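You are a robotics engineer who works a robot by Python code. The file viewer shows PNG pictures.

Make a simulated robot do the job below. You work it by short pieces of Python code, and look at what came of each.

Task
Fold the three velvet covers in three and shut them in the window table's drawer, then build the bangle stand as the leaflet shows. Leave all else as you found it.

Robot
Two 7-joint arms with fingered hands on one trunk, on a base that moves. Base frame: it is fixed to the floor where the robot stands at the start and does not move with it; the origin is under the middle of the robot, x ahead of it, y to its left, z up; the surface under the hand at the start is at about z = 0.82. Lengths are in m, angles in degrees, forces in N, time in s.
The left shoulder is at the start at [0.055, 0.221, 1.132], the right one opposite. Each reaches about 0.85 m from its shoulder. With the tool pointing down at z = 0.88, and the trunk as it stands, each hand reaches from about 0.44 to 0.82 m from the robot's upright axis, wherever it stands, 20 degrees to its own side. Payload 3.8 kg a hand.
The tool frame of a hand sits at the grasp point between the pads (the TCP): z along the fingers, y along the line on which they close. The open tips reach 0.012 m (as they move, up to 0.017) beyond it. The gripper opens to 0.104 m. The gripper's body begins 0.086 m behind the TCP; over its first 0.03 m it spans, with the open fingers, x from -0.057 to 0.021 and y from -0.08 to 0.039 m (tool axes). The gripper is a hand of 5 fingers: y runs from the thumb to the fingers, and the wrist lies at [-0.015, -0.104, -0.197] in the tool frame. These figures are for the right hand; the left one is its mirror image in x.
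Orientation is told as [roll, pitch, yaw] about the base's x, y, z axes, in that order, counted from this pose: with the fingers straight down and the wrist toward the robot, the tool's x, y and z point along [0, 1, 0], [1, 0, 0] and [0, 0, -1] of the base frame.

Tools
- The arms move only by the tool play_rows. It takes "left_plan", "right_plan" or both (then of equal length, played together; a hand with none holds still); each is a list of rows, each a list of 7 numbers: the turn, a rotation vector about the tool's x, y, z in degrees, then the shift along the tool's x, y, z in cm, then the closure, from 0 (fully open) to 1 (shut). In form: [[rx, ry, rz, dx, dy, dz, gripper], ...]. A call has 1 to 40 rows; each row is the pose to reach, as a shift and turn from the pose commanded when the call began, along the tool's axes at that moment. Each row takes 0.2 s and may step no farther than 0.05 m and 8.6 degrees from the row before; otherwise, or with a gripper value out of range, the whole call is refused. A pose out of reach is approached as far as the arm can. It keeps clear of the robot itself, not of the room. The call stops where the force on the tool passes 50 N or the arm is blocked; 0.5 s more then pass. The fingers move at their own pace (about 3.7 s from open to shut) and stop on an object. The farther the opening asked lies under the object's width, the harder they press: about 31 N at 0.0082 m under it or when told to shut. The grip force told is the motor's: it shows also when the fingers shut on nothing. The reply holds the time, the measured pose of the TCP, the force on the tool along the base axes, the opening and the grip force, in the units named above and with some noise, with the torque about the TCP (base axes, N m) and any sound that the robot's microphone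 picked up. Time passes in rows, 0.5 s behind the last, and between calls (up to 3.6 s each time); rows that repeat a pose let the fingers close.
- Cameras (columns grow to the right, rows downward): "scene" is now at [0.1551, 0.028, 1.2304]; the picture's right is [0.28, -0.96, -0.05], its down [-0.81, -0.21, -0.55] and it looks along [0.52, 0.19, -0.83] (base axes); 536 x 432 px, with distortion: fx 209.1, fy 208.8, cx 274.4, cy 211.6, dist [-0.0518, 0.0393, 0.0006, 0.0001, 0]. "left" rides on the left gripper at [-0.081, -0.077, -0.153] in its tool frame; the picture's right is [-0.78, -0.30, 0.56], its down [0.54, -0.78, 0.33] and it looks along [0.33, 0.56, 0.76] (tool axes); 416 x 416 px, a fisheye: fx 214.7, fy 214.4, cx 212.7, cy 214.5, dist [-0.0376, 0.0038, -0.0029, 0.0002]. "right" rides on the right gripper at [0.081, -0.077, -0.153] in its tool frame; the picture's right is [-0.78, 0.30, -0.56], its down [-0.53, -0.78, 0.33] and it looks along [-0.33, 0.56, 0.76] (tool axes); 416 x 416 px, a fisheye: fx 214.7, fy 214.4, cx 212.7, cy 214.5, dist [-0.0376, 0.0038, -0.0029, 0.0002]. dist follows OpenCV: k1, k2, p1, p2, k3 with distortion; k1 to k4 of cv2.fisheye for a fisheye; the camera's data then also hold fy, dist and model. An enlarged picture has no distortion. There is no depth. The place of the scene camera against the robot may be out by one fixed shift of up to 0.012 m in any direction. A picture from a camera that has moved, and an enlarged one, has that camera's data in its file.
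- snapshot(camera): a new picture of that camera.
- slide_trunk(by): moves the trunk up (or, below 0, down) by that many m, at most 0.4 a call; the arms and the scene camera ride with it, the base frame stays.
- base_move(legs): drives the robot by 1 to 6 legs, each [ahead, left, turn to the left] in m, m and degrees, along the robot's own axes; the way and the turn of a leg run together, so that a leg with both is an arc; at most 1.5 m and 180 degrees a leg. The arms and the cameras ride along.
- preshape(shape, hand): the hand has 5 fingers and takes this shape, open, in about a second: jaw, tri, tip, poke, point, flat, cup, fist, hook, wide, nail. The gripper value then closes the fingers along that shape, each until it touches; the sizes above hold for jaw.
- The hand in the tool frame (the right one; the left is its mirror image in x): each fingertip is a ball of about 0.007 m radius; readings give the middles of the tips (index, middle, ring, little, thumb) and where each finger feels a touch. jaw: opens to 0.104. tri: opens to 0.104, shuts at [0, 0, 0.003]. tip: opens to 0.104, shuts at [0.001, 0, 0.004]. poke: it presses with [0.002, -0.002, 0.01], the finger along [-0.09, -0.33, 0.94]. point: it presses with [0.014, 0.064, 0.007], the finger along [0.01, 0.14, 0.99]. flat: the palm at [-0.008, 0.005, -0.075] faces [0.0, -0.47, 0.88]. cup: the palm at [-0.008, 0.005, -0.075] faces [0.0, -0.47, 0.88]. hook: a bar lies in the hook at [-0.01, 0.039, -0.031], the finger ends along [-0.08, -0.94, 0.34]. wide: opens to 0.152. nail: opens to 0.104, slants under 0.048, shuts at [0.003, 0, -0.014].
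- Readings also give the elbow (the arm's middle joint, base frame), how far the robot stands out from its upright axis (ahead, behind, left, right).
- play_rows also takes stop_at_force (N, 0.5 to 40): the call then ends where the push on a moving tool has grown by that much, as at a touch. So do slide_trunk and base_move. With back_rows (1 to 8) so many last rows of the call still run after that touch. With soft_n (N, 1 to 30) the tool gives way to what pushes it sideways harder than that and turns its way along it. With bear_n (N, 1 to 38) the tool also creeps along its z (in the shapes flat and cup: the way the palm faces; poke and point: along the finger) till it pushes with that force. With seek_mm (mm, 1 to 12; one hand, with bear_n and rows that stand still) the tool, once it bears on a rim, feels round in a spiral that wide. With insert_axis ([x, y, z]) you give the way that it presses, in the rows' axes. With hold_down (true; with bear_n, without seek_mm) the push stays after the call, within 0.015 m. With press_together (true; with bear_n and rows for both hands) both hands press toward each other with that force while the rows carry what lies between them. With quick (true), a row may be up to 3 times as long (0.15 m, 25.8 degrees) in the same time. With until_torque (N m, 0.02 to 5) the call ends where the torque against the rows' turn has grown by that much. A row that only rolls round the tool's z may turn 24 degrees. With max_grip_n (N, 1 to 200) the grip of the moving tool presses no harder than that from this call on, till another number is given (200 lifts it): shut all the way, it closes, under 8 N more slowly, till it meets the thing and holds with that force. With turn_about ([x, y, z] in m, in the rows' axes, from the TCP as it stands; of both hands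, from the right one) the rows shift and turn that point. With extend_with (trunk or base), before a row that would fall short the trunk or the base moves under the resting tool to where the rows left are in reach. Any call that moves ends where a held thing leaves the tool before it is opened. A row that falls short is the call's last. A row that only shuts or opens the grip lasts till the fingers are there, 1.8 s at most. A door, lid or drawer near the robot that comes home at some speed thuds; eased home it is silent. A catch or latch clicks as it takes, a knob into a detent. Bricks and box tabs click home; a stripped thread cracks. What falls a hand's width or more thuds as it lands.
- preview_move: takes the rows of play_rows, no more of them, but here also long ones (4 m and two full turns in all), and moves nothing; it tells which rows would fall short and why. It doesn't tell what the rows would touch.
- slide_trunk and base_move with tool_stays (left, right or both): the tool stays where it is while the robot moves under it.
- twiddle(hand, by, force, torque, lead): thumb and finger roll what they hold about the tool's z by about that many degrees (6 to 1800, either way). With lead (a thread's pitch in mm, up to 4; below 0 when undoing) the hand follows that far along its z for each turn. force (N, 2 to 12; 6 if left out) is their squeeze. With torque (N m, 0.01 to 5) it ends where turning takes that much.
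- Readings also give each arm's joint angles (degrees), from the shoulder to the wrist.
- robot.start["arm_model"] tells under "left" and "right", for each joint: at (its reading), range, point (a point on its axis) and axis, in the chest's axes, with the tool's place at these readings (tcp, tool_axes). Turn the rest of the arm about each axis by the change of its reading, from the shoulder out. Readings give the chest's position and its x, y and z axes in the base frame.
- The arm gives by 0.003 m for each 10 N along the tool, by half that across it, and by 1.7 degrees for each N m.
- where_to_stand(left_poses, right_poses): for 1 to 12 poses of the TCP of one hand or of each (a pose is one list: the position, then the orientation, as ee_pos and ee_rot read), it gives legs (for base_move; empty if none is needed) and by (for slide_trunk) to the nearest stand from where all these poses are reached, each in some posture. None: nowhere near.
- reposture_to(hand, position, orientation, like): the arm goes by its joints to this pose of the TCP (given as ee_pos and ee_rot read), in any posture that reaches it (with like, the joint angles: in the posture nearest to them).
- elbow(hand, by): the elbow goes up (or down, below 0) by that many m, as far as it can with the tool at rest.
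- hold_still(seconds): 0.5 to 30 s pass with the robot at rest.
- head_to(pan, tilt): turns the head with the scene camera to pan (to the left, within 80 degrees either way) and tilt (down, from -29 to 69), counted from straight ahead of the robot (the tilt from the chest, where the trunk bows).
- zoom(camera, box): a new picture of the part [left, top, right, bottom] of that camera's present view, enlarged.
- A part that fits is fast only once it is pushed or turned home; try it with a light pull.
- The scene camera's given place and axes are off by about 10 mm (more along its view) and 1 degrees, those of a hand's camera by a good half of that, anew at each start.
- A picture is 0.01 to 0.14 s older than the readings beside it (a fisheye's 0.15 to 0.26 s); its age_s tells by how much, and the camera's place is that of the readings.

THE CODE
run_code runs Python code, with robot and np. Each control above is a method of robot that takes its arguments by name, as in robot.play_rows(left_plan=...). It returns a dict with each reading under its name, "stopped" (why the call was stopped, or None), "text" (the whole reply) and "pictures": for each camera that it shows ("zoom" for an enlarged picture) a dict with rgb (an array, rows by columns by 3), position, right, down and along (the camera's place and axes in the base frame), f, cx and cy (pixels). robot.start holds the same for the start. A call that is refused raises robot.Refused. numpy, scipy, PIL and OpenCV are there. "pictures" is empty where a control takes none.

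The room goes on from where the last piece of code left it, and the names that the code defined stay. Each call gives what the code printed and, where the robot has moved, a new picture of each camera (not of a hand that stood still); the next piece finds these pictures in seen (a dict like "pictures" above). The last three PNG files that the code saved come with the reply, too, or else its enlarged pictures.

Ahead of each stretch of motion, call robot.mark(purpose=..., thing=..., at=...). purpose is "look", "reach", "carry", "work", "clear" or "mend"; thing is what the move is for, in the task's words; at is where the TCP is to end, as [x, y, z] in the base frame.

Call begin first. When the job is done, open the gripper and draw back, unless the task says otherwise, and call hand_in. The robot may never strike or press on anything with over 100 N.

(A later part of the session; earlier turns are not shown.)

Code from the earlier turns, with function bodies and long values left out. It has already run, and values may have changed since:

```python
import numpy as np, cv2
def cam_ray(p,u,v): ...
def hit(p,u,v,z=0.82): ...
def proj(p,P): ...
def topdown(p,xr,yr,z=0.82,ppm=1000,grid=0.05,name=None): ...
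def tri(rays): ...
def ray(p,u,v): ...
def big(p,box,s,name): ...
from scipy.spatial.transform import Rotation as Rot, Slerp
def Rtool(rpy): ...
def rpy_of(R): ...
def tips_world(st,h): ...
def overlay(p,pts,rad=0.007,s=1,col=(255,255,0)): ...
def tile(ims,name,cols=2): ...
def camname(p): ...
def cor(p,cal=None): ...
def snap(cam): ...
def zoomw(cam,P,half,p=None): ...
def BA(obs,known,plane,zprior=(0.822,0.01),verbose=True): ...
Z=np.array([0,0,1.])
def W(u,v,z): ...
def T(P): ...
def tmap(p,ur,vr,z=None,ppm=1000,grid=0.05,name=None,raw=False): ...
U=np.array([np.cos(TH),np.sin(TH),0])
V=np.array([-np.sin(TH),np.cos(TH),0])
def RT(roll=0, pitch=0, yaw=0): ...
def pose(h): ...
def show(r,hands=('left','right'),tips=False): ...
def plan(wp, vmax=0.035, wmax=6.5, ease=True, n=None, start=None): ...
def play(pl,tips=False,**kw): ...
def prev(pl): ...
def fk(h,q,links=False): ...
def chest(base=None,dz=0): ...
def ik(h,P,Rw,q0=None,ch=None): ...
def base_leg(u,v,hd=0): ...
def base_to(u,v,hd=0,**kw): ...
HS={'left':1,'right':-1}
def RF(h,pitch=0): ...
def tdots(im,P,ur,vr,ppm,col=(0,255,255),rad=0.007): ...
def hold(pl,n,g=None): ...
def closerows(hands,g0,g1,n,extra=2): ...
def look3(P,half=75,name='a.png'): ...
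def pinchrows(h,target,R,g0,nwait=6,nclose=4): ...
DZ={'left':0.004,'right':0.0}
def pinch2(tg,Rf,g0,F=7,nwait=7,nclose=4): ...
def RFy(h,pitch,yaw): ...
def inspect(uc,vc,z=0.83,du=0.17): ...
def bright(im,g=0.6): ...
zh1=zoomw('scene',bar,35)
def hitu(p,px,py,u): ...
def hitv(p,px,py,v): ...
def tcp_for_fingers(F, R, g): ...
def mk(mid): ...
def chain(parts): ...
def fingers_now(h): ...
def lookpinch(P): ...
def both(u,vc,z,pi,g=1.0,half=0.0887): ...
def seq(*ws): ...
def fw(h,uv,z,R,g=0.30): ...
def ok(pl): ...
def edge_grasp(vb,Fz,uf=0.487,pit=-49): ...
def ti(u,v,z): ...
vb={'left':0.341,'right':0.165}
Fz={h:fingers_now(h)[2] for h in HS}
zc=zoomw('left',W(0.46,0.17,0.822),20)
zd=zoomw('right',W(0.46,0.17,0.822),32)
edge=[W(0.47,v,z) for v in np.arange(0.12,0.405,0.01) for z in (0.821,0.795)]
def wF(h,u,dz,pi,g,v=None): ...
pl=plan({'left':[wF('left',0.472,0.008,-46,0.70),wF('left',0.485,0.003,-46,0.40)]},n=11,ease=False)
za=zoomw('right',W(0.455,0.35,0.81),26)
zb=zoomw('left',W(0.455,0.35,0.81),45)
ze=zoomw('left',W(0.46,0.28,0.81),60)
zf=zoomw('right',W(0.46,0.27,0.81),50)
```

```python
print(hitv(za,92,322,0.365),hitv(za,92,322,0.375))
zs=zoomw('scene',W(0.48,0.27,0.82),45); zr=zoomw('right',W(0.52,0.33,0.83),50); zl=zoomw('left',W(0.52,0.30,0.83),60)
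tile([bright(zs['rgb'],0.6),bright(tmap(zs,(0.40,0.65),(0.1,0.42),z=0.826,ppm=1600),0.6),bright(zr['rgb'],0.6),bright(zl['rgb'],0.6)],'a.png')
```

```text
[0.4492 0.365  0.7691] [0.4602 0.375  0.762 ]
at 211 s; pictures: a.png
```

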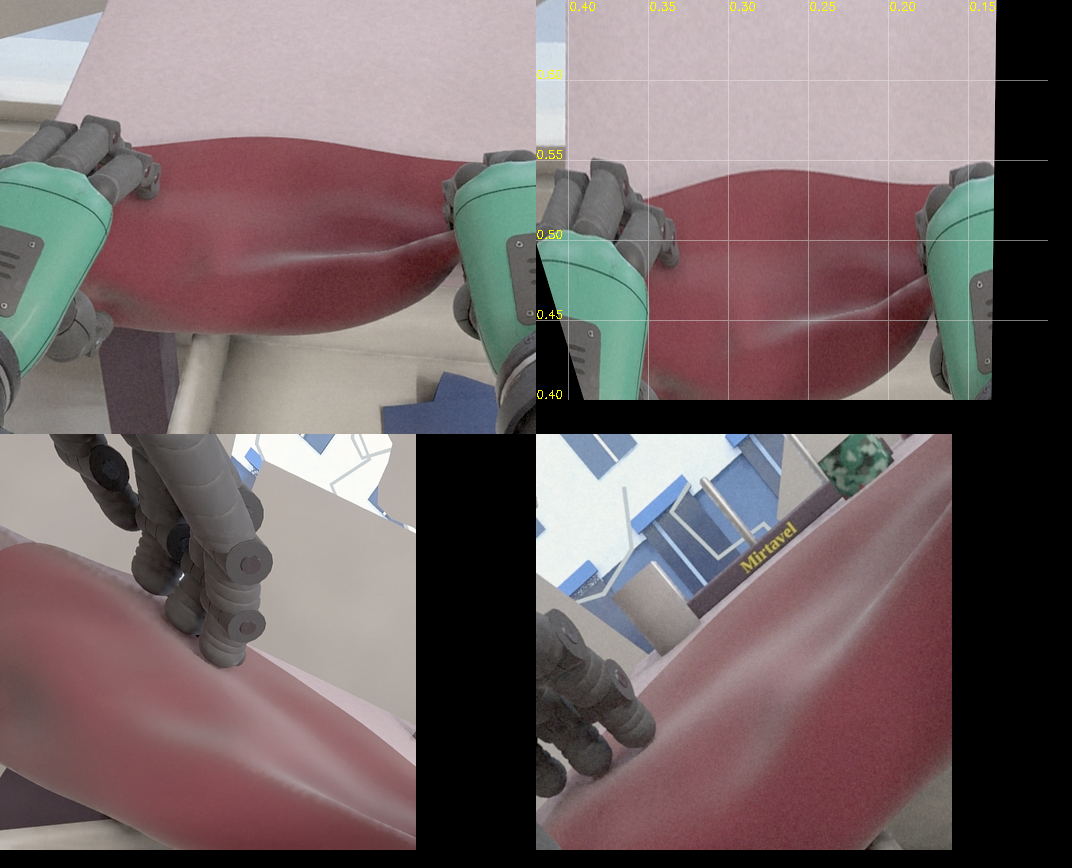

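```python
pl=chain([({'left':[wF('left',0.485,-0.0015,-46,0.40)]},dict(n=2),0),({'left':[wF('left',0.514,-0.0015,-46,0.10)]},dict(n=7,ease=False),1)])
if ok(pl): r=play(pl,tips=True,stop_at_force=10)
za=zoomw('right',W(0.46,0.35,0.80),30); zb=zoomw('left',W(0.46,0.35,0.80),50); zs=zoomw('scene',W(0.48,0.27,0.82),45)
tile([bright(za['rgb'],0.5),bright(zb['rgb'],0.5),bright(zs['rgb'],0.6),bright(tmap(zs,(0.40,0.65),(0.1,0.42),z=0.826,ppm=1600),0.6)],'a.png',2)
print(T(tips_world(r,'left')))
```

```text
preview 10 rows: every row is in reach
t 213.6 stopped: None
  left uvz [0.4746 0.3499 0.798 ] rpy [ -4.3 -46.1  -9.3] F [-0.6, -0.9, 0.1] w 0.0938 g 0.0 q [19.2, 22.4, -23.5, 92.9, -28.3, -17.0, 49.4]
    tips [[-0.0062, 0.0529, 0.0035], [0.0115, 0.0543, 0.004], [0.0278, 0.0539, -0.0002], [0.0434, 0.0542, -0.0169], [-0.0007, -0.0544, 0.0032]]
  > left joints allow a turn about the tool's z of: [310.0, -40.0]
[[0.5118 0.335  0.8332]
 [0.5161 0.3522 0.835 ]
 [0.5155 0.3686 0.8387]
 [0.5062 0.3852 0.8515]
 [0.44   0.3578 0.7566]]
at 214 s; pictures: scene, left, a.png
```

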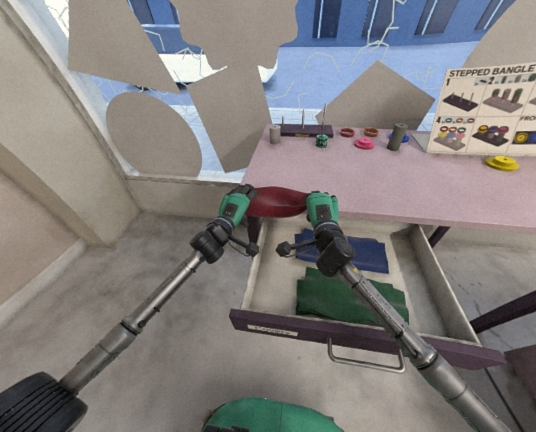

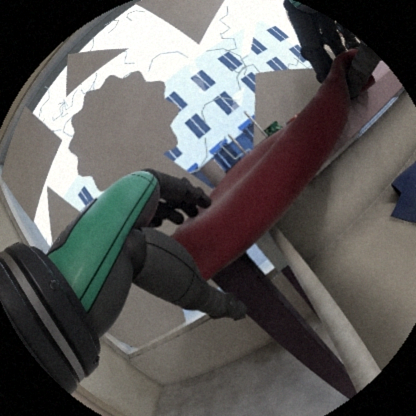

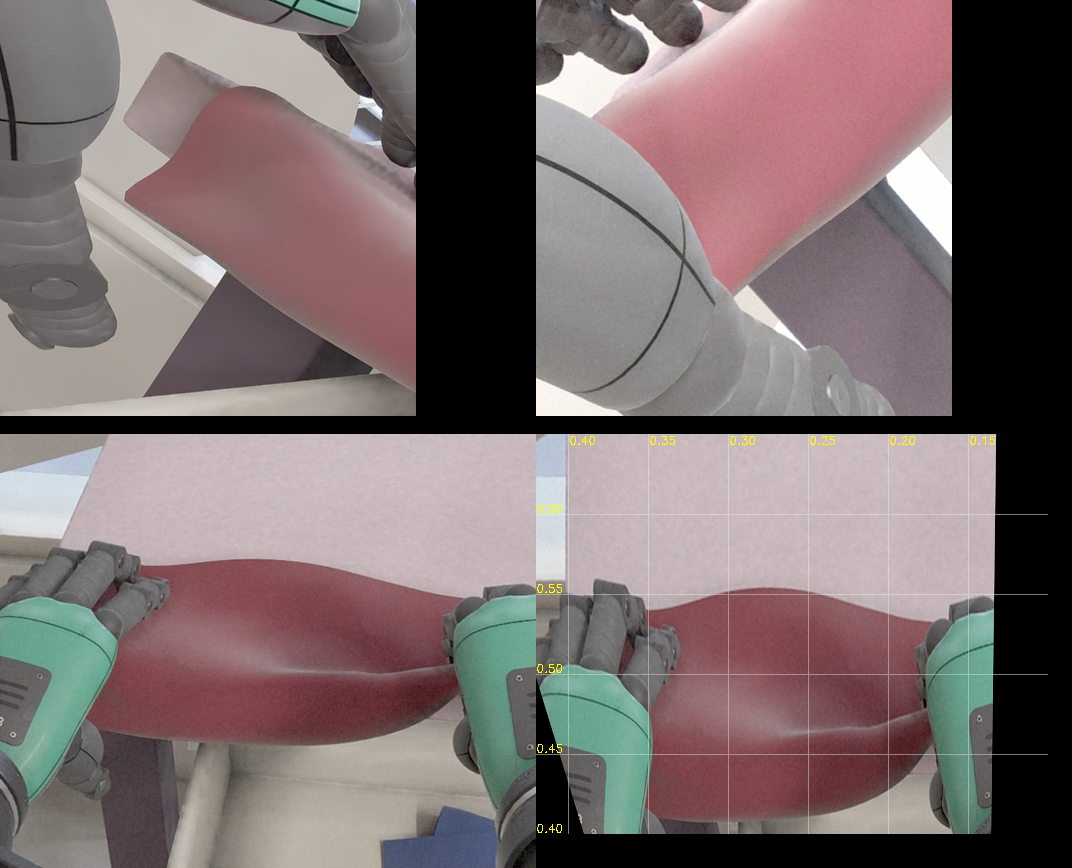

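```python
Rl=RT(-4,-46,-12)
def wT(u,v,z,g,R=Rl): return (W(u,v,z)-R@np.array([0,-(0.104*(1-g)/2+0.007),0.003]),R,g)
parts=[({'left':[wT(0.448,0.340,0.760,0.02),wT(0.464,0.338,0.765,0.02)]},dict(n=4,ease=False),0),
({'left':[wT(0.462,0.337,0.786,0.27)]},dict(n=5,ease=False),0),
({'left':[wT(0.460,0.335,0.804,0.53)]},dict(n=5,ease=False),0),
({'left':[wT(0.451,0.333,0.829,0.94)]},dict(n=8,ease=False),0)]
pl=chain(parts); pl['left_plan']+=[pl['left_plan'][-1][:6]+[1.0]]*2
if ok(pl): r=play(pl,tips=True)
za=zoomw('right',W(0.46,0.34,0.822),22); zb=zoomw('left',W(0.46,0.34,0.822),38); zs=zoomw('scene',W(0.48,0.25,0.82),45); zc=zoomw('left',W(0.46,0.18,0.822),28)
tile([bright(z['rgb'],0.45) for z in (za,zb,zs,zc)],'a.png',2)
```

```text
preview 24 rows: every row is in reach
t 219.2 stopped: None
  left uvz [0.4553 0.3309 0.8387] rpy [ -3.7 -46.1 -11.9] F [0.8, -0.6, 0.6] w 0.0032 g 31.1 q [20.4, 28.4, -28.6, 102.9, -23.8, -26.1, 48.2]
    tips [[-0.0065, 0.0092, 0.0038], [0.0105, 0.0069, 0.0027], [0.0277, 0.0039, -0.0003], [0.0429, 0.0061, -0.0117], [-0.0012, -0.0052, 0.001]]
  > left_mean force: [0.63, -0.88, 0.75]
  > right_mean force: [-0.74, 0.66, 0.77]
  > left joints allow a turn about the tool's z of: [310.0, -50.0]
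at 219 s; pictures: scene, left, a.png
```

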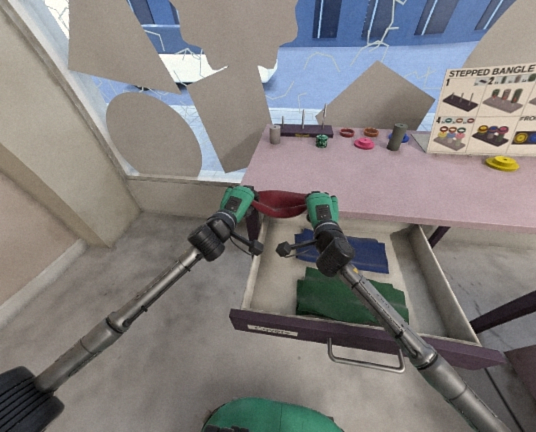

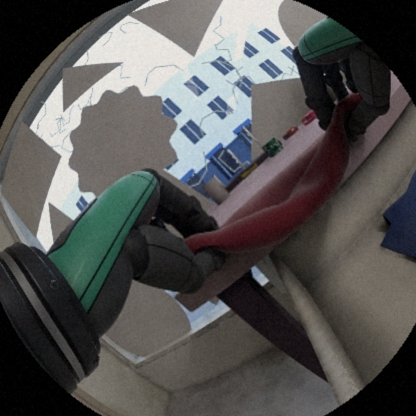

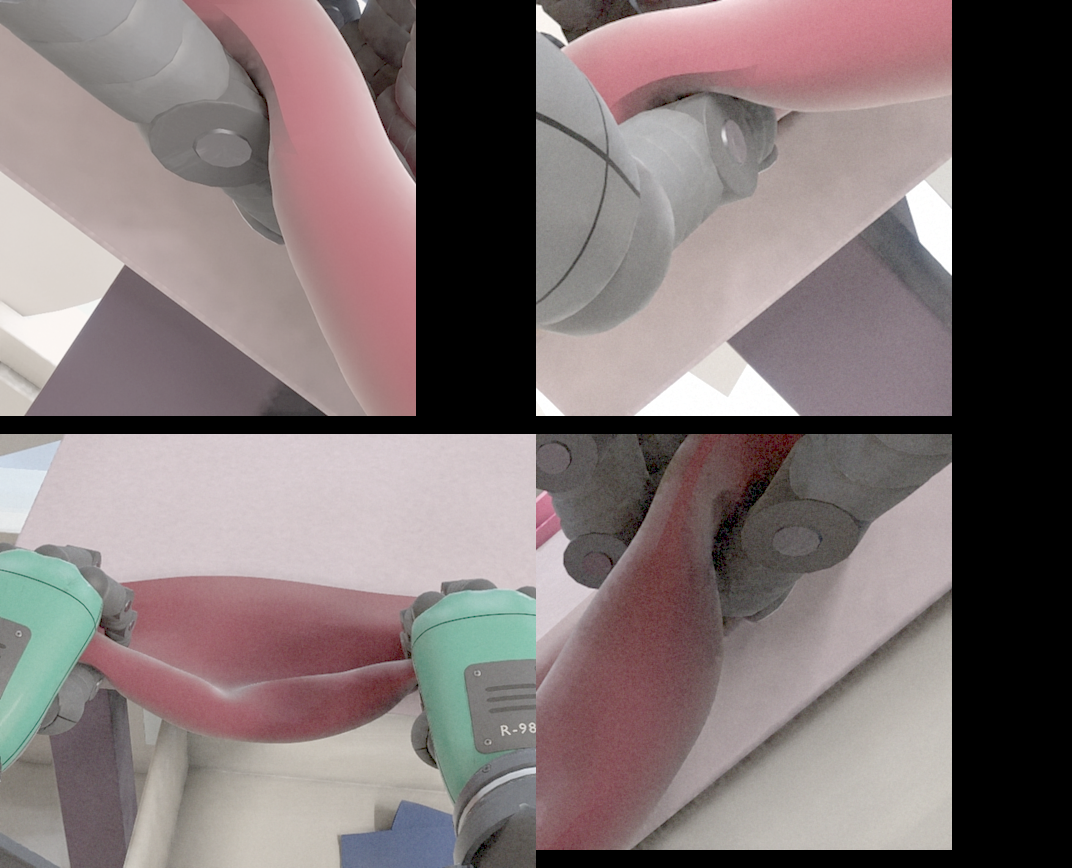

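```python
robot.mark(purpose='carry',thing='red velvet cover',at=W(0.385,-0.025,0.752).tolist())
hr=0.0845
def bothr(u,vc,z,pi,g=1.0,half=0.0845): return {h:(W(u,vc+HS[h]*half,z+DZ[h]),RT(-HS[h]*4,pi,-12 if h=='left' else 9),g) for h in HS}
wp=seq(bothr(0.452,0.247,0.875,-42),bothr(0.425,0.21,0.915,-34),bothr(0.415,0.07,0.885,-32),bothr(0.425,0.06,0.85,-32))
pl=plan(wp,vmax=0.022)
if ok(pl): r=play(pl,tips=True)
P=W(0.43,0.06,0.81)
zs=zoomw('scene',P,60); zl=zoomw('left',P,85); zr=zoomw('right',P,85); za=zoomw('right',W(0.43,0.16,0.82),35)
tile([bright(z['rgb'],0.6) for z in (zl,zr,zs,za)],'a.png')
```

```text
preview 15 rows: every row is in reach
t 222.8 stopped: None
  left uvz [0.425  0.1446 0.853 ] rpy [ -3.9 -31.6 -11.8] F [-0.1, -0.2, 0.1] w 0.0 g 30.8 q [38.3, 11.2, -50.3, 98.6, -18.4, -57.7, 47.4]
    tips [[-0.0061, 0.0104, 0.0042], [0.0125, 0.0059, 0.0044], [0.0283, -0.0007, 0.001], [0.0423, 0.003, -0.0116], [-0.0012, -0.0029, 0.0008]]
  right uvz [ 0.4252 -0.0246  0.8497] rpy [  3.6 -31.8   8.9] F [-0.4, 0.3, -0.2] w 0.0014 g 30.7 q [21.5, 46.9, -26.4, 112.5, 7.3, -38.8, 41.9]
    tips [[0.0083, 0.0096, 0.0042], [-0.0099, 0.0082, 0.0033], [-0.0278, 0.0027, 0.0007], [-0.0433, 0.0043, -0.0115], [0.0026, -0.0031, 0.001]]
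  > left joints allow a turn about the tool's z of: [230.0, -50.0]
  > right joints allow a turn about the tool's z of: [170.0, -30.0]
at 223 s; pictures: scene, right, left, a.png
```

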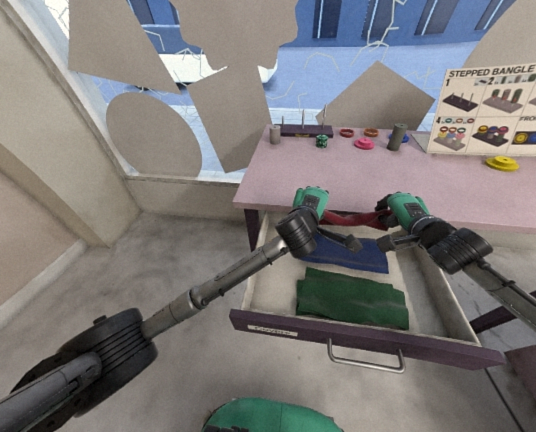

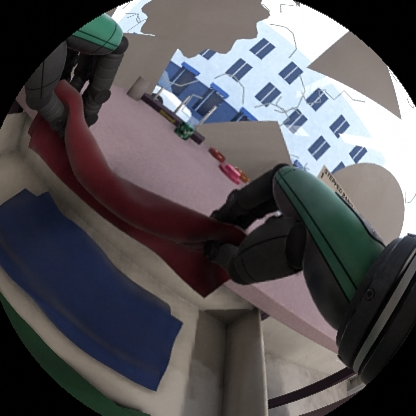

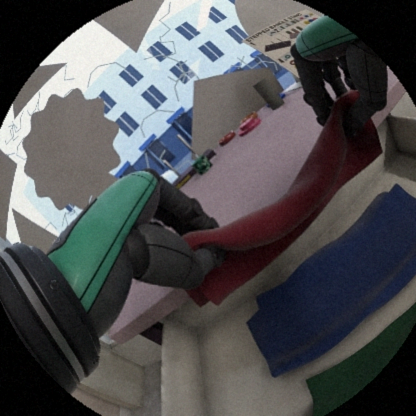

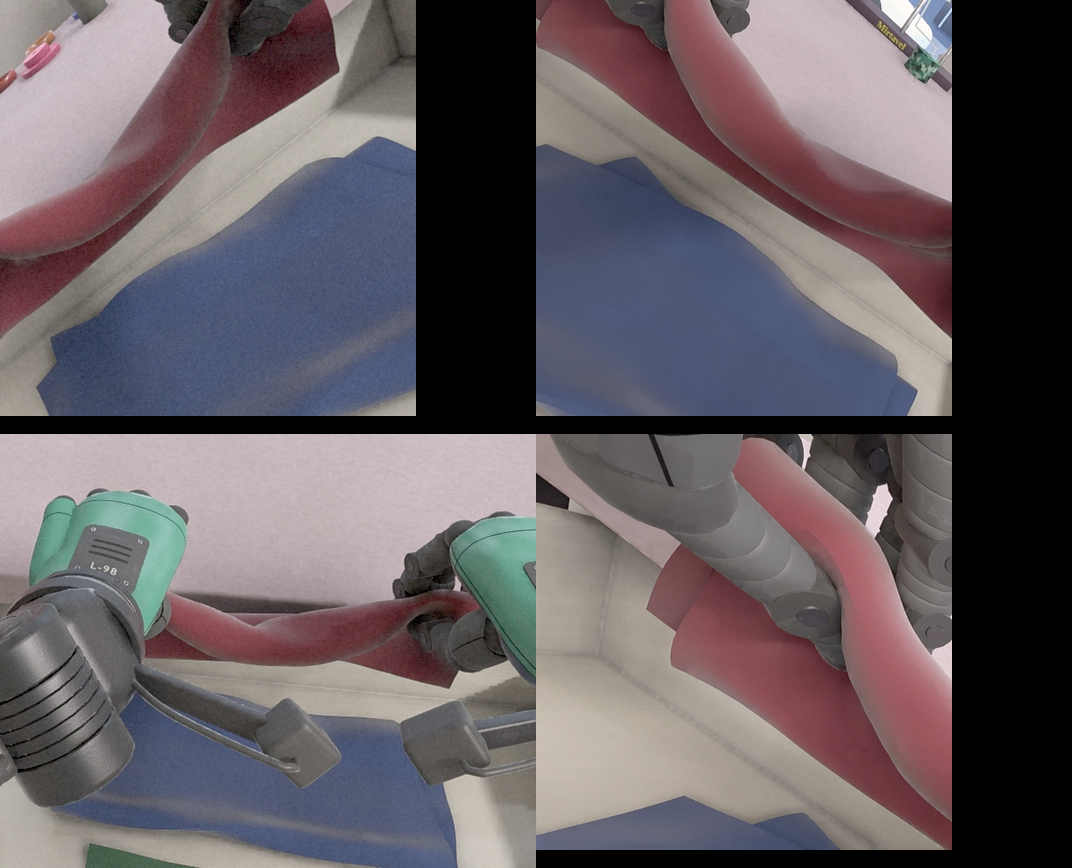

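```python
Lc=snap('left'); Rc=snap('right')
for a,b in [((zl,339,72),(Rc,204,297)),((za,136,230),(Lc,218,305)),((za,112,175),(Lc,200,305))]:
    X,e=tri([ray(cor(a[0]),*a[1:]),ray(cor(b[0]),*b[1:])]); print(T(X),np.round(e,4))
z1=zoomw('right',W(0.43,-0.05,0.80),50); z2=zoomw('left',W(0.43,-0.05,0.81),30); z3=zoomw('scene',W(0.43,-0.04,0.81),22); z4=zoomw('left',W(0.43,0.16,0.81),50)
tile([bright(z['rgb'],0.5) for z in (z1,z2,z3,z4)],'a.png')
```

```text
[ 0.4236 -0.0532  0.8006] [0.0013 0.0013]
[0.4075 0.1759 0.8145] [0.0018 0.0018]
[0.4116 0.1894 0.8232] [0.0023 0.0023]
at 223 s; pictures: a.png
```

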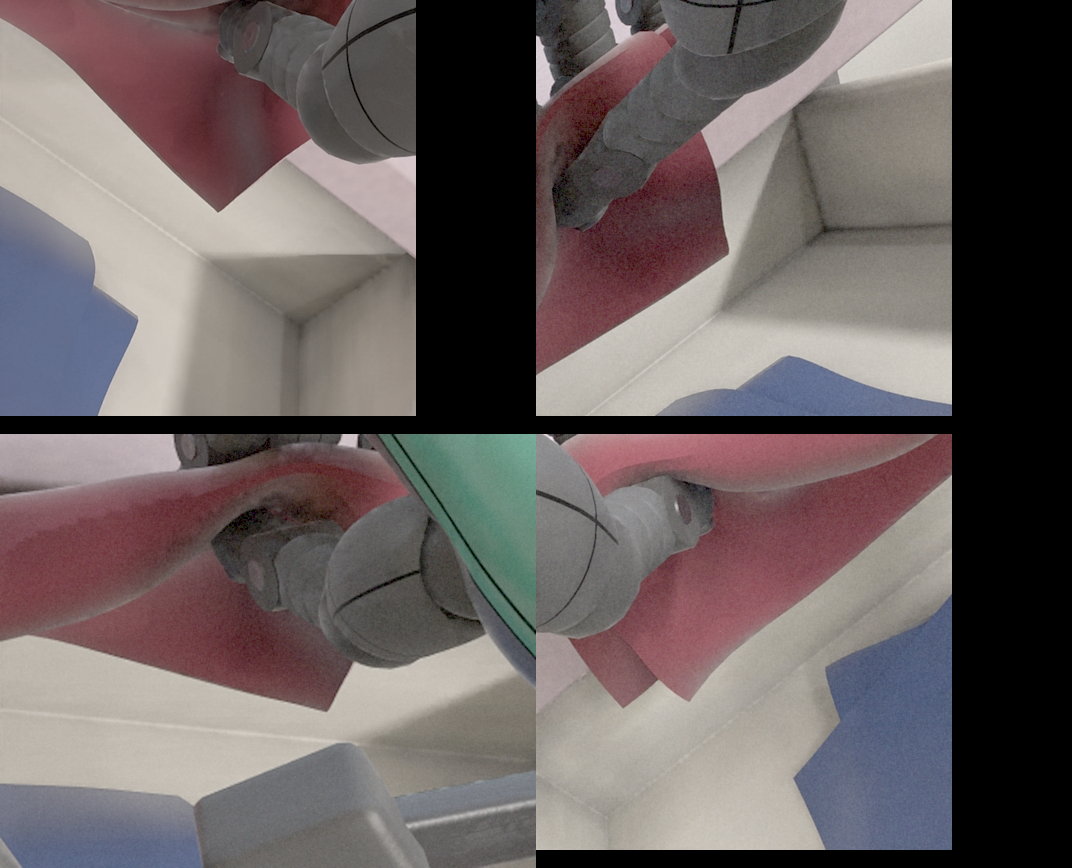

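```python
wp=seq(bothr(0.443,0.06,0.815,-40),bothr(0.447,0.06,0.772,-42),bothr(0.422,0.06,0.758,-39),bothr(0.395,0.06,0.752,-32))
pl=plan(wp,vmax=0.013)
if ok(pl): r=play(pl,stop_at_force=12)
P=W(0.40,0.06,0.74)
zs=zoomw('scene',P,60); z4=zoomw('left',W(0.40,0.16,0.74),55); z1=zoomw('right',W(0.40,-0.04,0.74),55); za=zoomw('right',W(0.40,0.16,0.74),35)
tile([bright(z['rgb'],0.55) for z in (z4,z1,zs,za)],'a.png')
```

```text
preview 13 rows: every row is in reach
t 229.0 stopped: None
  left uvz [0.3957 0.1448 0.7561] rpy [ -4.  -32.2 -12.4] F [-0.1, -0.5, -0.6] w 0.0 g 30.6 q [29.3, 12.2, -53.3, 92.4, -32.6, -47.8, 58.6]
  right uvz [ 0.3957 -0.0245  0.7519] rpy [  4.1 -32.1   9.1] F [-0.4, 0.9, -0.4] w 0.0003 g 13.9 q [8.9, 39.4, -23.5, 105.5, -7.6, -26.0, 45.6]
  > left joints allow a turn about the tool's z of: [70.0, -50.0]
  > right joints allow a turn about the tool's z of: [70.0, -40.0]
at 229 s; pictures: scene, right, left, a.png
```

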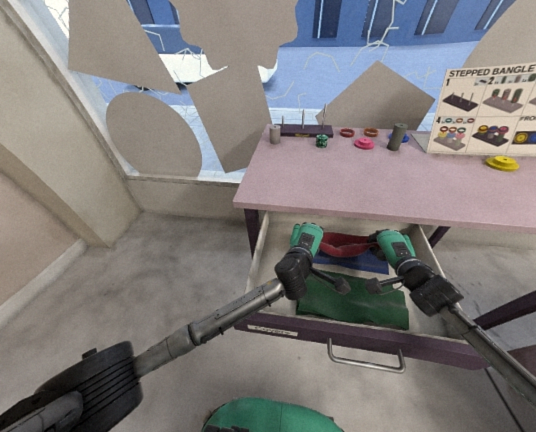

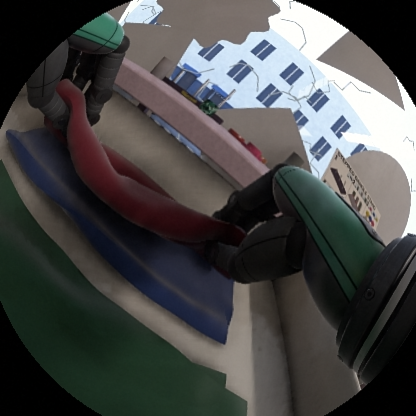

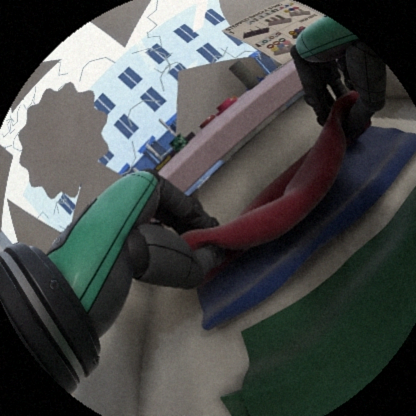

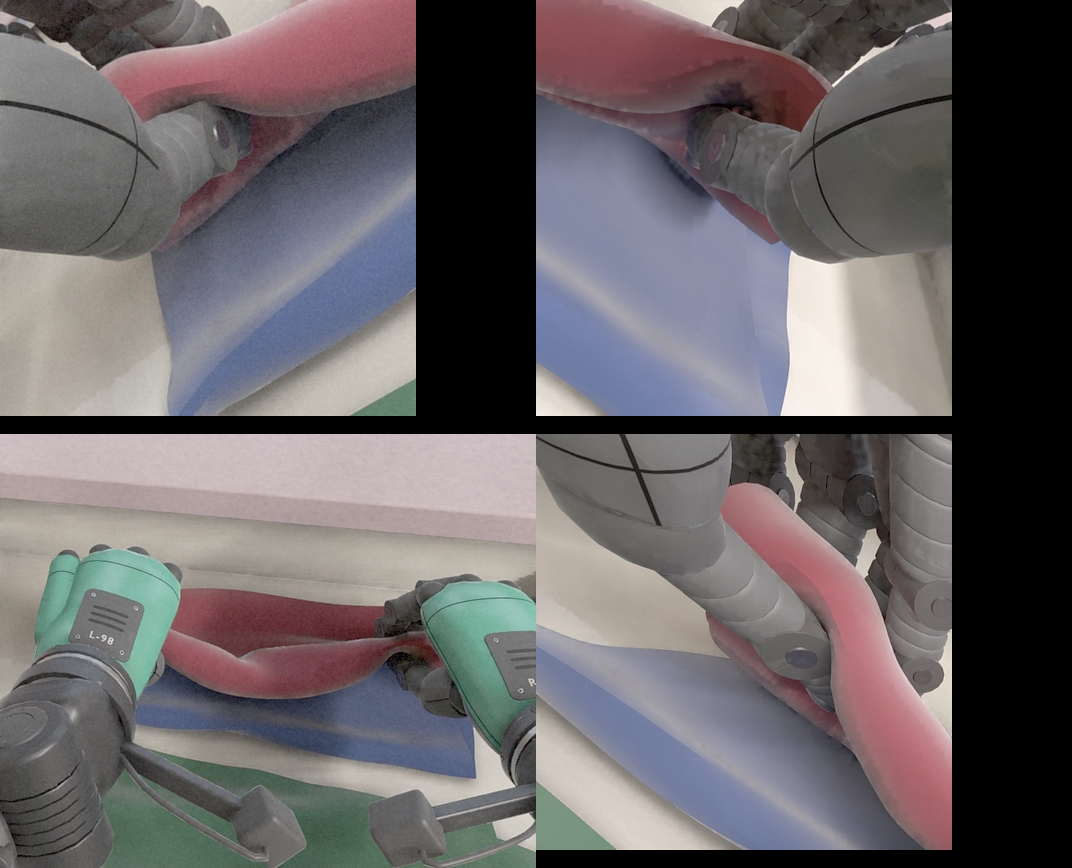

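```python
robot.mark(purpose='clear',thing='red velvet cover',at=W(0.33,-0.04,0.87).tolist())
a=seq(bothr(0.390,0.06,0.760,-20,0.6),bothr(0.376,0.06,0.764,-11,0.15))
b=seq(bothr(0.358,0.06,0.795,-10,0.15,0.088),bothr(0.32,0.07,0.87,-12,0.3,0.105))
pl=chain([(a,dict(n=16,ease=False),0),(b,dict(vmax=0.025),0)])
if ok(pl): r=play(pl)
zl,zr,zs=inspect(0.35,0.06,z=0.735,du=0.17)
```

```text
preview 23 rows: every row is in reach
t 234.1 stopped: None
  left uvz [0.3195 0.1755 0.8743] rpy [ -4.2 -11.8 -11.7] F [0.0, -0.2, -0.3] w 0.0731 g 0.1 q [38.1, 18.0, -48.3, 119.6, 3.7, -85.3, 43.3]
  right uvz [ 0.3192 -0.0352  0.8702] rpy [  4.2 -11.8   8.9] F [-0.3, 0.1, -0.4] w 0.0731 g 0.0 q [18.8, 66.5, -21.8, 130.3, 34.8, -56.9, 44.6]
  > left joints allow a turn about the tool's z of: [230.0, -60.0]
  > right joints allow a turn about the tool's z of: [70.0, -210.0]
at 234 s; pictures: scene, right, left, a.png, b.png
```

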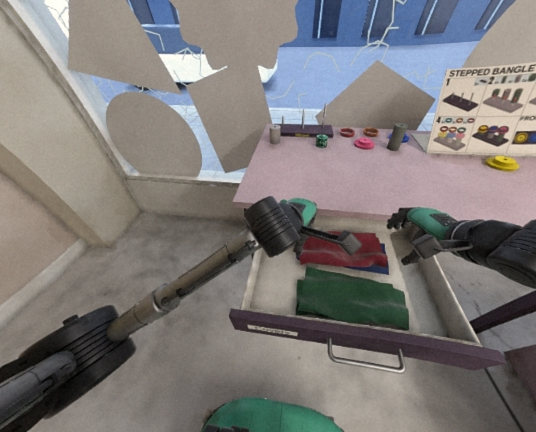

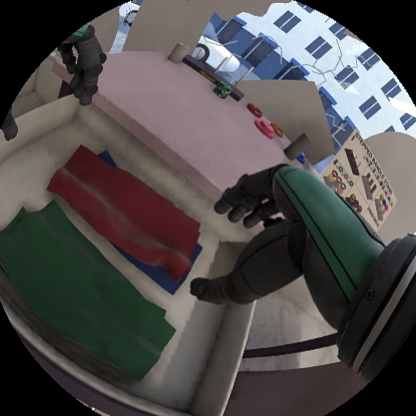

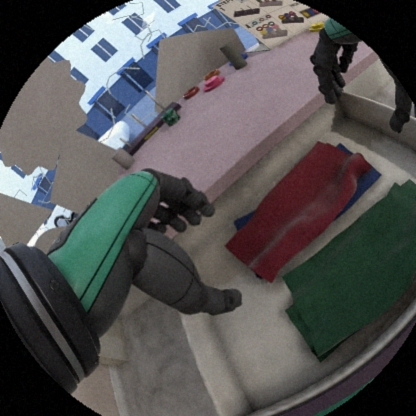

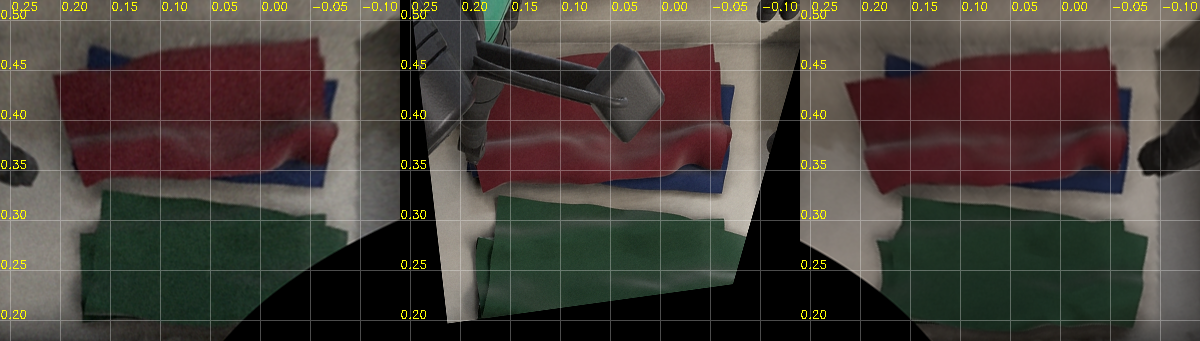

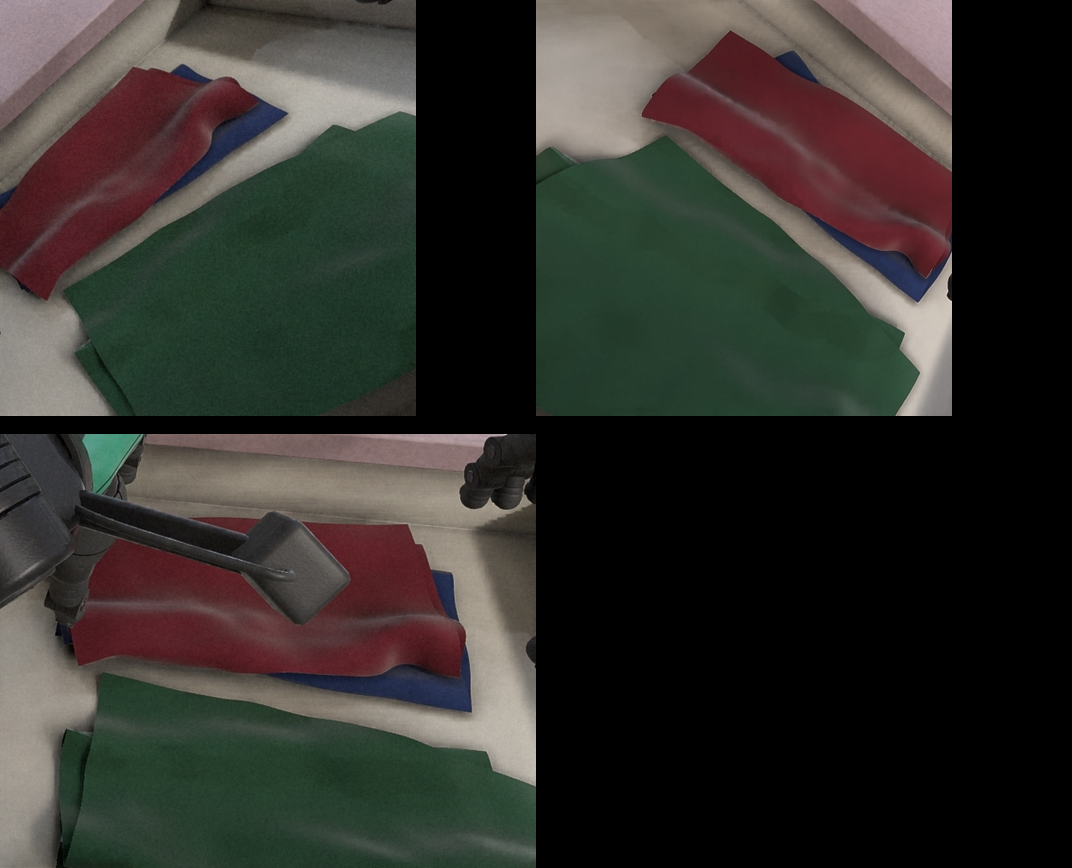

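```python
P=W(0.38,-0.055,0.74)
z1=zoomw('right',P,35); z2=zoomw('left',P,22); z3=zoomw('scene',P,20); P2=W(0.38,0.185,0.735)
z4=zoomw('left',P2,35); z5=zoomw('right',P2,22); z6=zoomw('scene',P2,20)
tile([bright(z['rgb'],0.55)[:416,:416] if z['rgb'].shape[1]==416 else bright(z['rgb'],0.55)[:416,60:476] for z in (z1,z2,z3,z4,z5,z6)],'a.png',3)
```

```text
at 234 s; pictures: a.png
```

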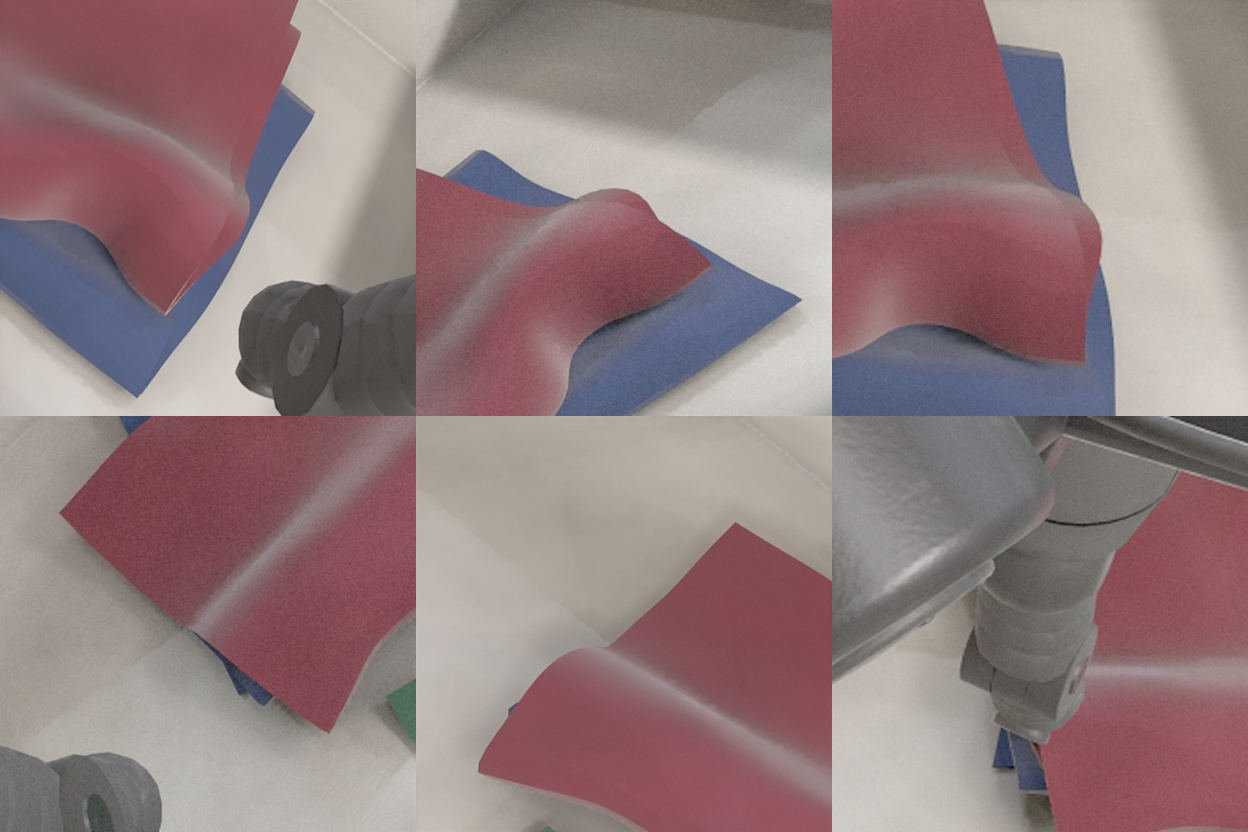

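```python
def mkp(pi,v):
    return plan({'right':[(W(0.20,v+0.01,0.865),RT(2,pi+10,5),0.65),(W(0.112,v,0.825),RT(0,pi,5),0.95),(W(0.115,v,0.765),RT(0,pi,5),1.0)]},vmax=0.03)
for pi,v in [(-36,-0.10),(-42,-0.10),(-36,-0.14),(-48,-0.10)]:
    pl=mkp(pi,v)
    if ok(pl): break
print(pi,v, ik('right',W(0.115,v,0.765),RT(0,pi,5)))
```

```text
preview 13 rows: right hand would fall short: row 4, 5, 6, 7, 8, 9, 10, 11, 12, 13 (row 4: joint 4 at its end (1 is at the shoulder); short by 0.013 m and 1.0 degrees; another posture of the arm reaches the last pose; with extend_with the robot looks for a place from which the rows are in reach)
preview 13 rows: right hand would fall short: row 4, 5, 6, 7, 8, 9, 10, 11, 12, 13 (row 4: joint 4 at its end (1 is at the shoulder); short by 0.016 m and 2.0 degrees; another posture of the arm reaches the last pose; with extend_with the robot looks for a place from which the rows are in reach)
preview 13 rows: right hand would fall short: row 5, 6, 7, 8, 9, 10, 11 (row 5: joint 4 at its end (1 is at the shoulder); short by 0.007 m and 1.0 degrees; another posture of the arm reaches the last pose; with extend_with the robot looks for a place from which the rows are in reach)
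preview 13 rows: right hand would fall short: row 4, 5, 6, 7, 8, 9, 10, 11 (row 4: joint 4 at its end (1 is at the shoulder); short by 0.017 m and 3.0 degrees; another posture of the arm reaches the last pose; with extend_with the robot looks for a place from which the rows are in reach)
-48 -0.1 (array([-17.3512,  85.5073, -59.9186, 128.045 , -87.8418, -80.124 , 133.9301]), np.float64(0.003381791025168994), np.float64(0.002728237014403131), array([-0.1241, -0.3212,  1.0833]))
at 234 s; pictures: scene
```

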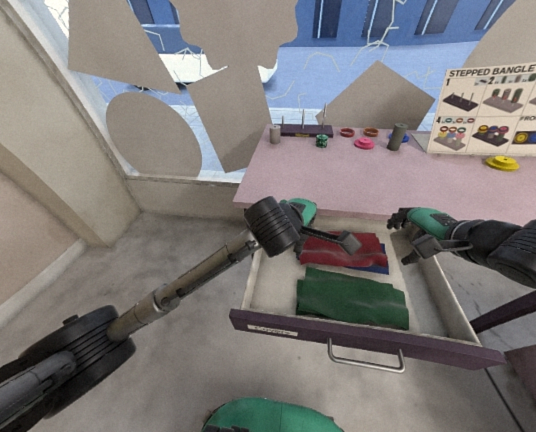

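```python
def RY(yaw,pi,ro=0): return Rot.from_euler('z',yaw,degrees=True).as_matrix()@RT(ro,pi,0)
def mkp(pi,v,yaw):
    return plan({'right':[(W(0.21,v+0.01,0.855),RY(yaw*0.8,pi+10),0.65),(W(0.110,v,0.818),RY(yaw,pi),0.95),(W(0.112,v,0.765),RY(yaw,pi),1.0)]},vmax=0.03)
for pi,v,yaw in [(-36,-0.11,20),(-36,-0.11,28),(-36,-0.13,28),(-36,-0.13,40)]:
    pl=mkp(pi,v,yaw)
    if ok(pl): break
print(pi,v,yaw, ik('right',W(0.112,v,0.765),RY(yaw,pi)))
```

```text
preview 12 rows: every row is in reach
-36 -0.11 20 (array([-20.9531, 104.1651, -54.5466, 129.9408, -89.9678, -65.5248, 151.0519]), np.float64(0.004091625978494511), np.float64(0.003335745641176275), array([-0.0771, -0.321 ,  1.1664]))
at 234 s; pictures: scene
```

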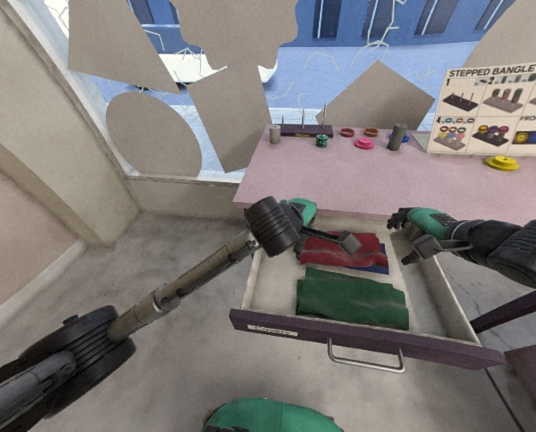

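```python
Rp=RY(20,-36)
pl=plan({'right':[(W(0.21,-0.10,0.855),RY(16,-26),0.70),(W(0.108,-0.11,0.818),Rp,1.0),(W(0.112,-0.11,0.765),Rp,1.0)]},vmax=0.03,n=15)
robot.mark(purpose='reach',thing="window table's drawer",at=W(0.125,-0.11,0.765).tolist())
if ok(pl): r=play(pl,tips=True)
print(T(tips_world(r,'right')),r['right_elbow'])
pl=plan({'right':[(W(0.135,-0.11,0.764),Rp,1.0),(W(0.30,-0.11,0.76),RY(12,-38),1.0),(W(0.435,-0.11,0.755),RY(5,-42),1.0)]},vmax=0.02); ok(pl)
```

```text
preview 15 rows: every row is in reach
t 237.6 stopped: None
  right uvz [ 0.113  -0.1105  0.7639] rpy [ 11.6 -34.5  16.6] F [-0.4, 0.8, -0.2] w 0.0 g 2.7 q [29.9, 101.3, -100.3, 129.6, -96.7, -55.5, 151.9]
    tips [[0.0032, 0.0049, 0.0044], [-0.0119, 0.0019, 0.0042], [-0.0278, 0.0037, -0.0004], [-0.0429, 0.0059, -0.0127], [-0.0018, -0.0033, 0.0015]]
  > right joints allow a turn about the tool's z of: [60.0, -140.0]
[[ 0.118  -0.1052  0.7632]
 [ 0.1208 -0.1203  0.7617]
 [ 0.1251 -0.1356  0.7665]
 [ 0.1252 -0.1517  0.7778]
 [ 0.1119 -0.1128  0.7607]] [-0.0821, -0.34, 1.158]
preview 19 rows: every row is in reach
at 238 s; pictures: scene, right
```

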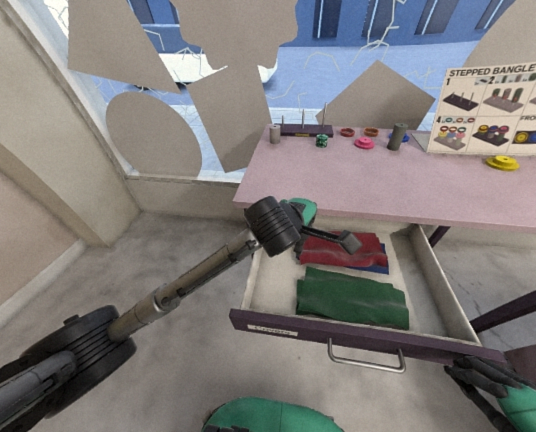

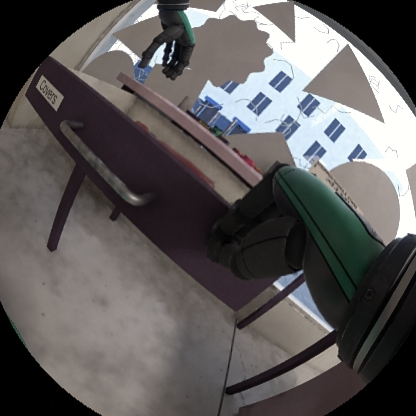

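```python
robot.mark(purpose='work',thing="window table's drawer",at=W(0.458,-0.11,0.755).tolist())
r=play(pl,tips=True)
print(T(tips_world(r,'right')))
if r['stopped'] is None:
    p0,R0_=pose('right')
    pl=plan({'right':[(p0+0.04*U,R0_,1.0)]},n=10,ease=False)
    r=play(pl,stop_at_force=14,tips=True)
    print(T(tips_world(r,'right')))
zs=zoomw('scene',W(0.47,0.05,0.77),70); zr=zoomw('right',W(0.47,0.02,0.77),70)
tile([bright(zs['rgb']),bright(zr['rgb'])],'a.png')
```

```text
t 242.1 stopped: None
  right uvz [ 0.4296 -0.1081  0.7573] rpy [  3.4 -42.1   3.9] F [-12.9, 2.0, 2.4] w 0.0 g 3.1 q [50.0, 63.7, -80.5, 93.9, -56.0, -35.7, 131.7]
    tips [[0.0069, 0.003, 0.0034], [-0.0113, -0.0016, 0.0014], [-0.0271, 0.0006, -0.0009], [-0.0429, 0.0059, -0.0127], [-0.0003, -0.0065, 0.0016]]
  > right_touch: [-, [-0.0123, 0.0196, -0.0015], [-0.03, 0.0203, -0.0067], -, -]
  > right joints allow a turn about the tool's z of: [290.0, -70.0]
[[ 0.4335 -0.1008  0.7568]
 [ 0.4304 -0.1194  0.7552]
 [ 0.4319 -0.1351  0.7584]
 [ 0.4293 -0.1512  0.7708]
 [ 0.4259 -0.1088  0.7517]]
t 244.6 stopped: stopped in row 10 (right hand): the force on the tool changed by as much as was asked; the commanded pose now lies on the row's line, as far along as the tool got
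  right uvz [ 0.4557 -0.1076  0.757 ] rpy [  3.3 -42.9   3.6] F [-12.6, 0.2, 0.8] w 0.0 g 2.7 q [52.1, 59.7, -80.7, 87.9, -57.0, -34.0, 133.4]
    tips [[0.0064, 0.0029, 0.0041], [-0.0113, -0.0016, 0.0014], [-0.0271, 0.0006, -0.0009], [-0.0429, 0.0059, -0.0127], [0.0009, -0.0071, 0.0021]]
  > right_touch: [-, [-0.0133, 0.0226, -0.0089], [-0.0307, 0.0216, -0.0063], -, -]
  > right joints allow a turn about the tool's z of: [280.0, -40.0]
  > stopped in row 10 (right hand): the force on the tool changed by as much as was asked; the commanded pose now lies on the row's line, as far along as the tool got
[[ 0.46   -0.1008  0.756 ]
 [ 0.4564 -0.1189  0.7549]
 [ 0.4578 -0.1346  0.7581]
 [ 0.455  -0.1507  0.7703]
 [ 0.4518 -0.107   0.7506]]
at 245 s; pictures: scene, right, a.png
```

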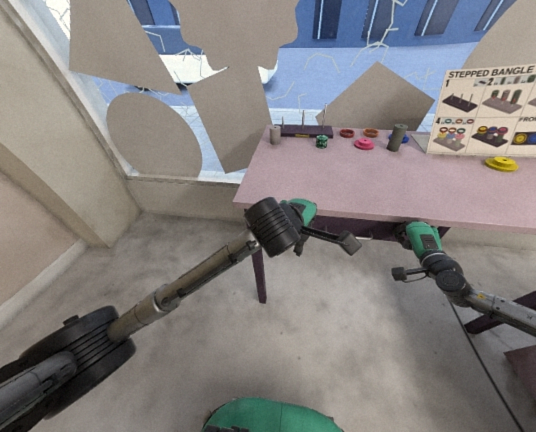

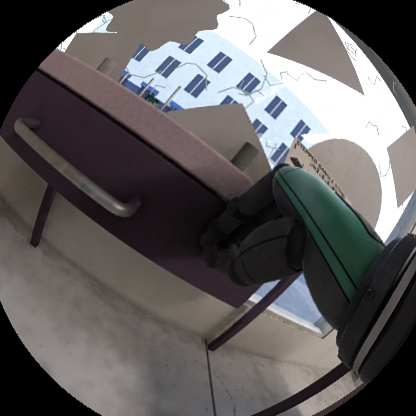

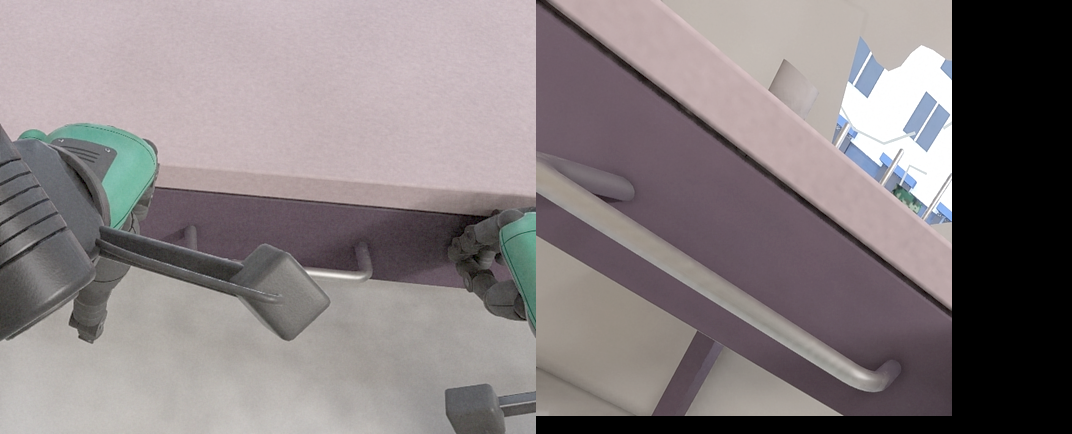

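```python
zs=zoomw('scene',W(0.45,-0.03,0.75),22); zr=zoomw('right',W(0.45,-0.03,0.75),35); zl=zoomw('left',W(0.45,0.0,0.75),35)
hp=[W(0.4405,0.1019,0.749),W(0.4403,-0.031,0.749),W(0.4403,-0.01,0.749),W(0.4403,0.02,0.749),W(0.4734,-0.035,0.749)]
tile([overlay(cor(dict(z,rgb=bright(z['rgb']))),hp,0.0045) for z in (zs,zr,zl)],'a.png')
```

```text
at 245 s; pictures: a.png
```

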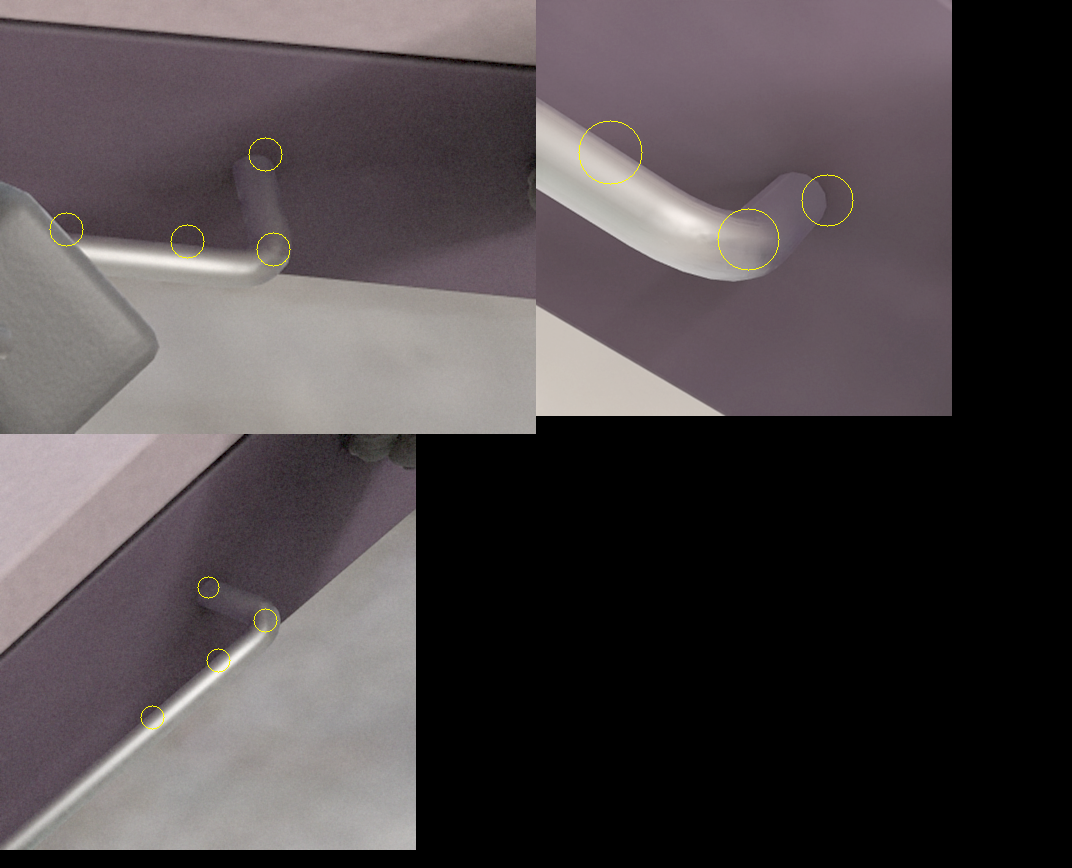

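```python
def front_view(p,u=0.47,vr=(-0.06,0.02),zr_=(0.72,0.83),ppm=4000):
    q=cor(p); vs=np.arange(vr[1],vr[0],-1/ppm); zs_=np.arange(zr_[1],zr_[0],-1/ppm)
    Zz,Vv=np.meshgrid(zs_,vs,indexing='ij'); P=u*U+Vv.ravel()[:,None]*V+Zz.ravel()[:,None]*Z
    uv=proj(q,P).reshape(Zz.shape+(2,)).astype(np.float32)
    return bright(cv2.remap(np.ascontiguousarray(p['rgb']),uv[...,0],uv[...,1],cv2.INTER_CUBIC))
zs2=zoomw('scene',W(0.45,-0.02,0.77),35)
tile([front_view(zh1),front_view(zs2)],'a.png')
print(zh1['position'],zs2['position'])
```

```text
[ 0.0074 -0.2235  1.2512] [-0.0316  0.2048  1.2532]
at 245 s; pictures: a.png
```

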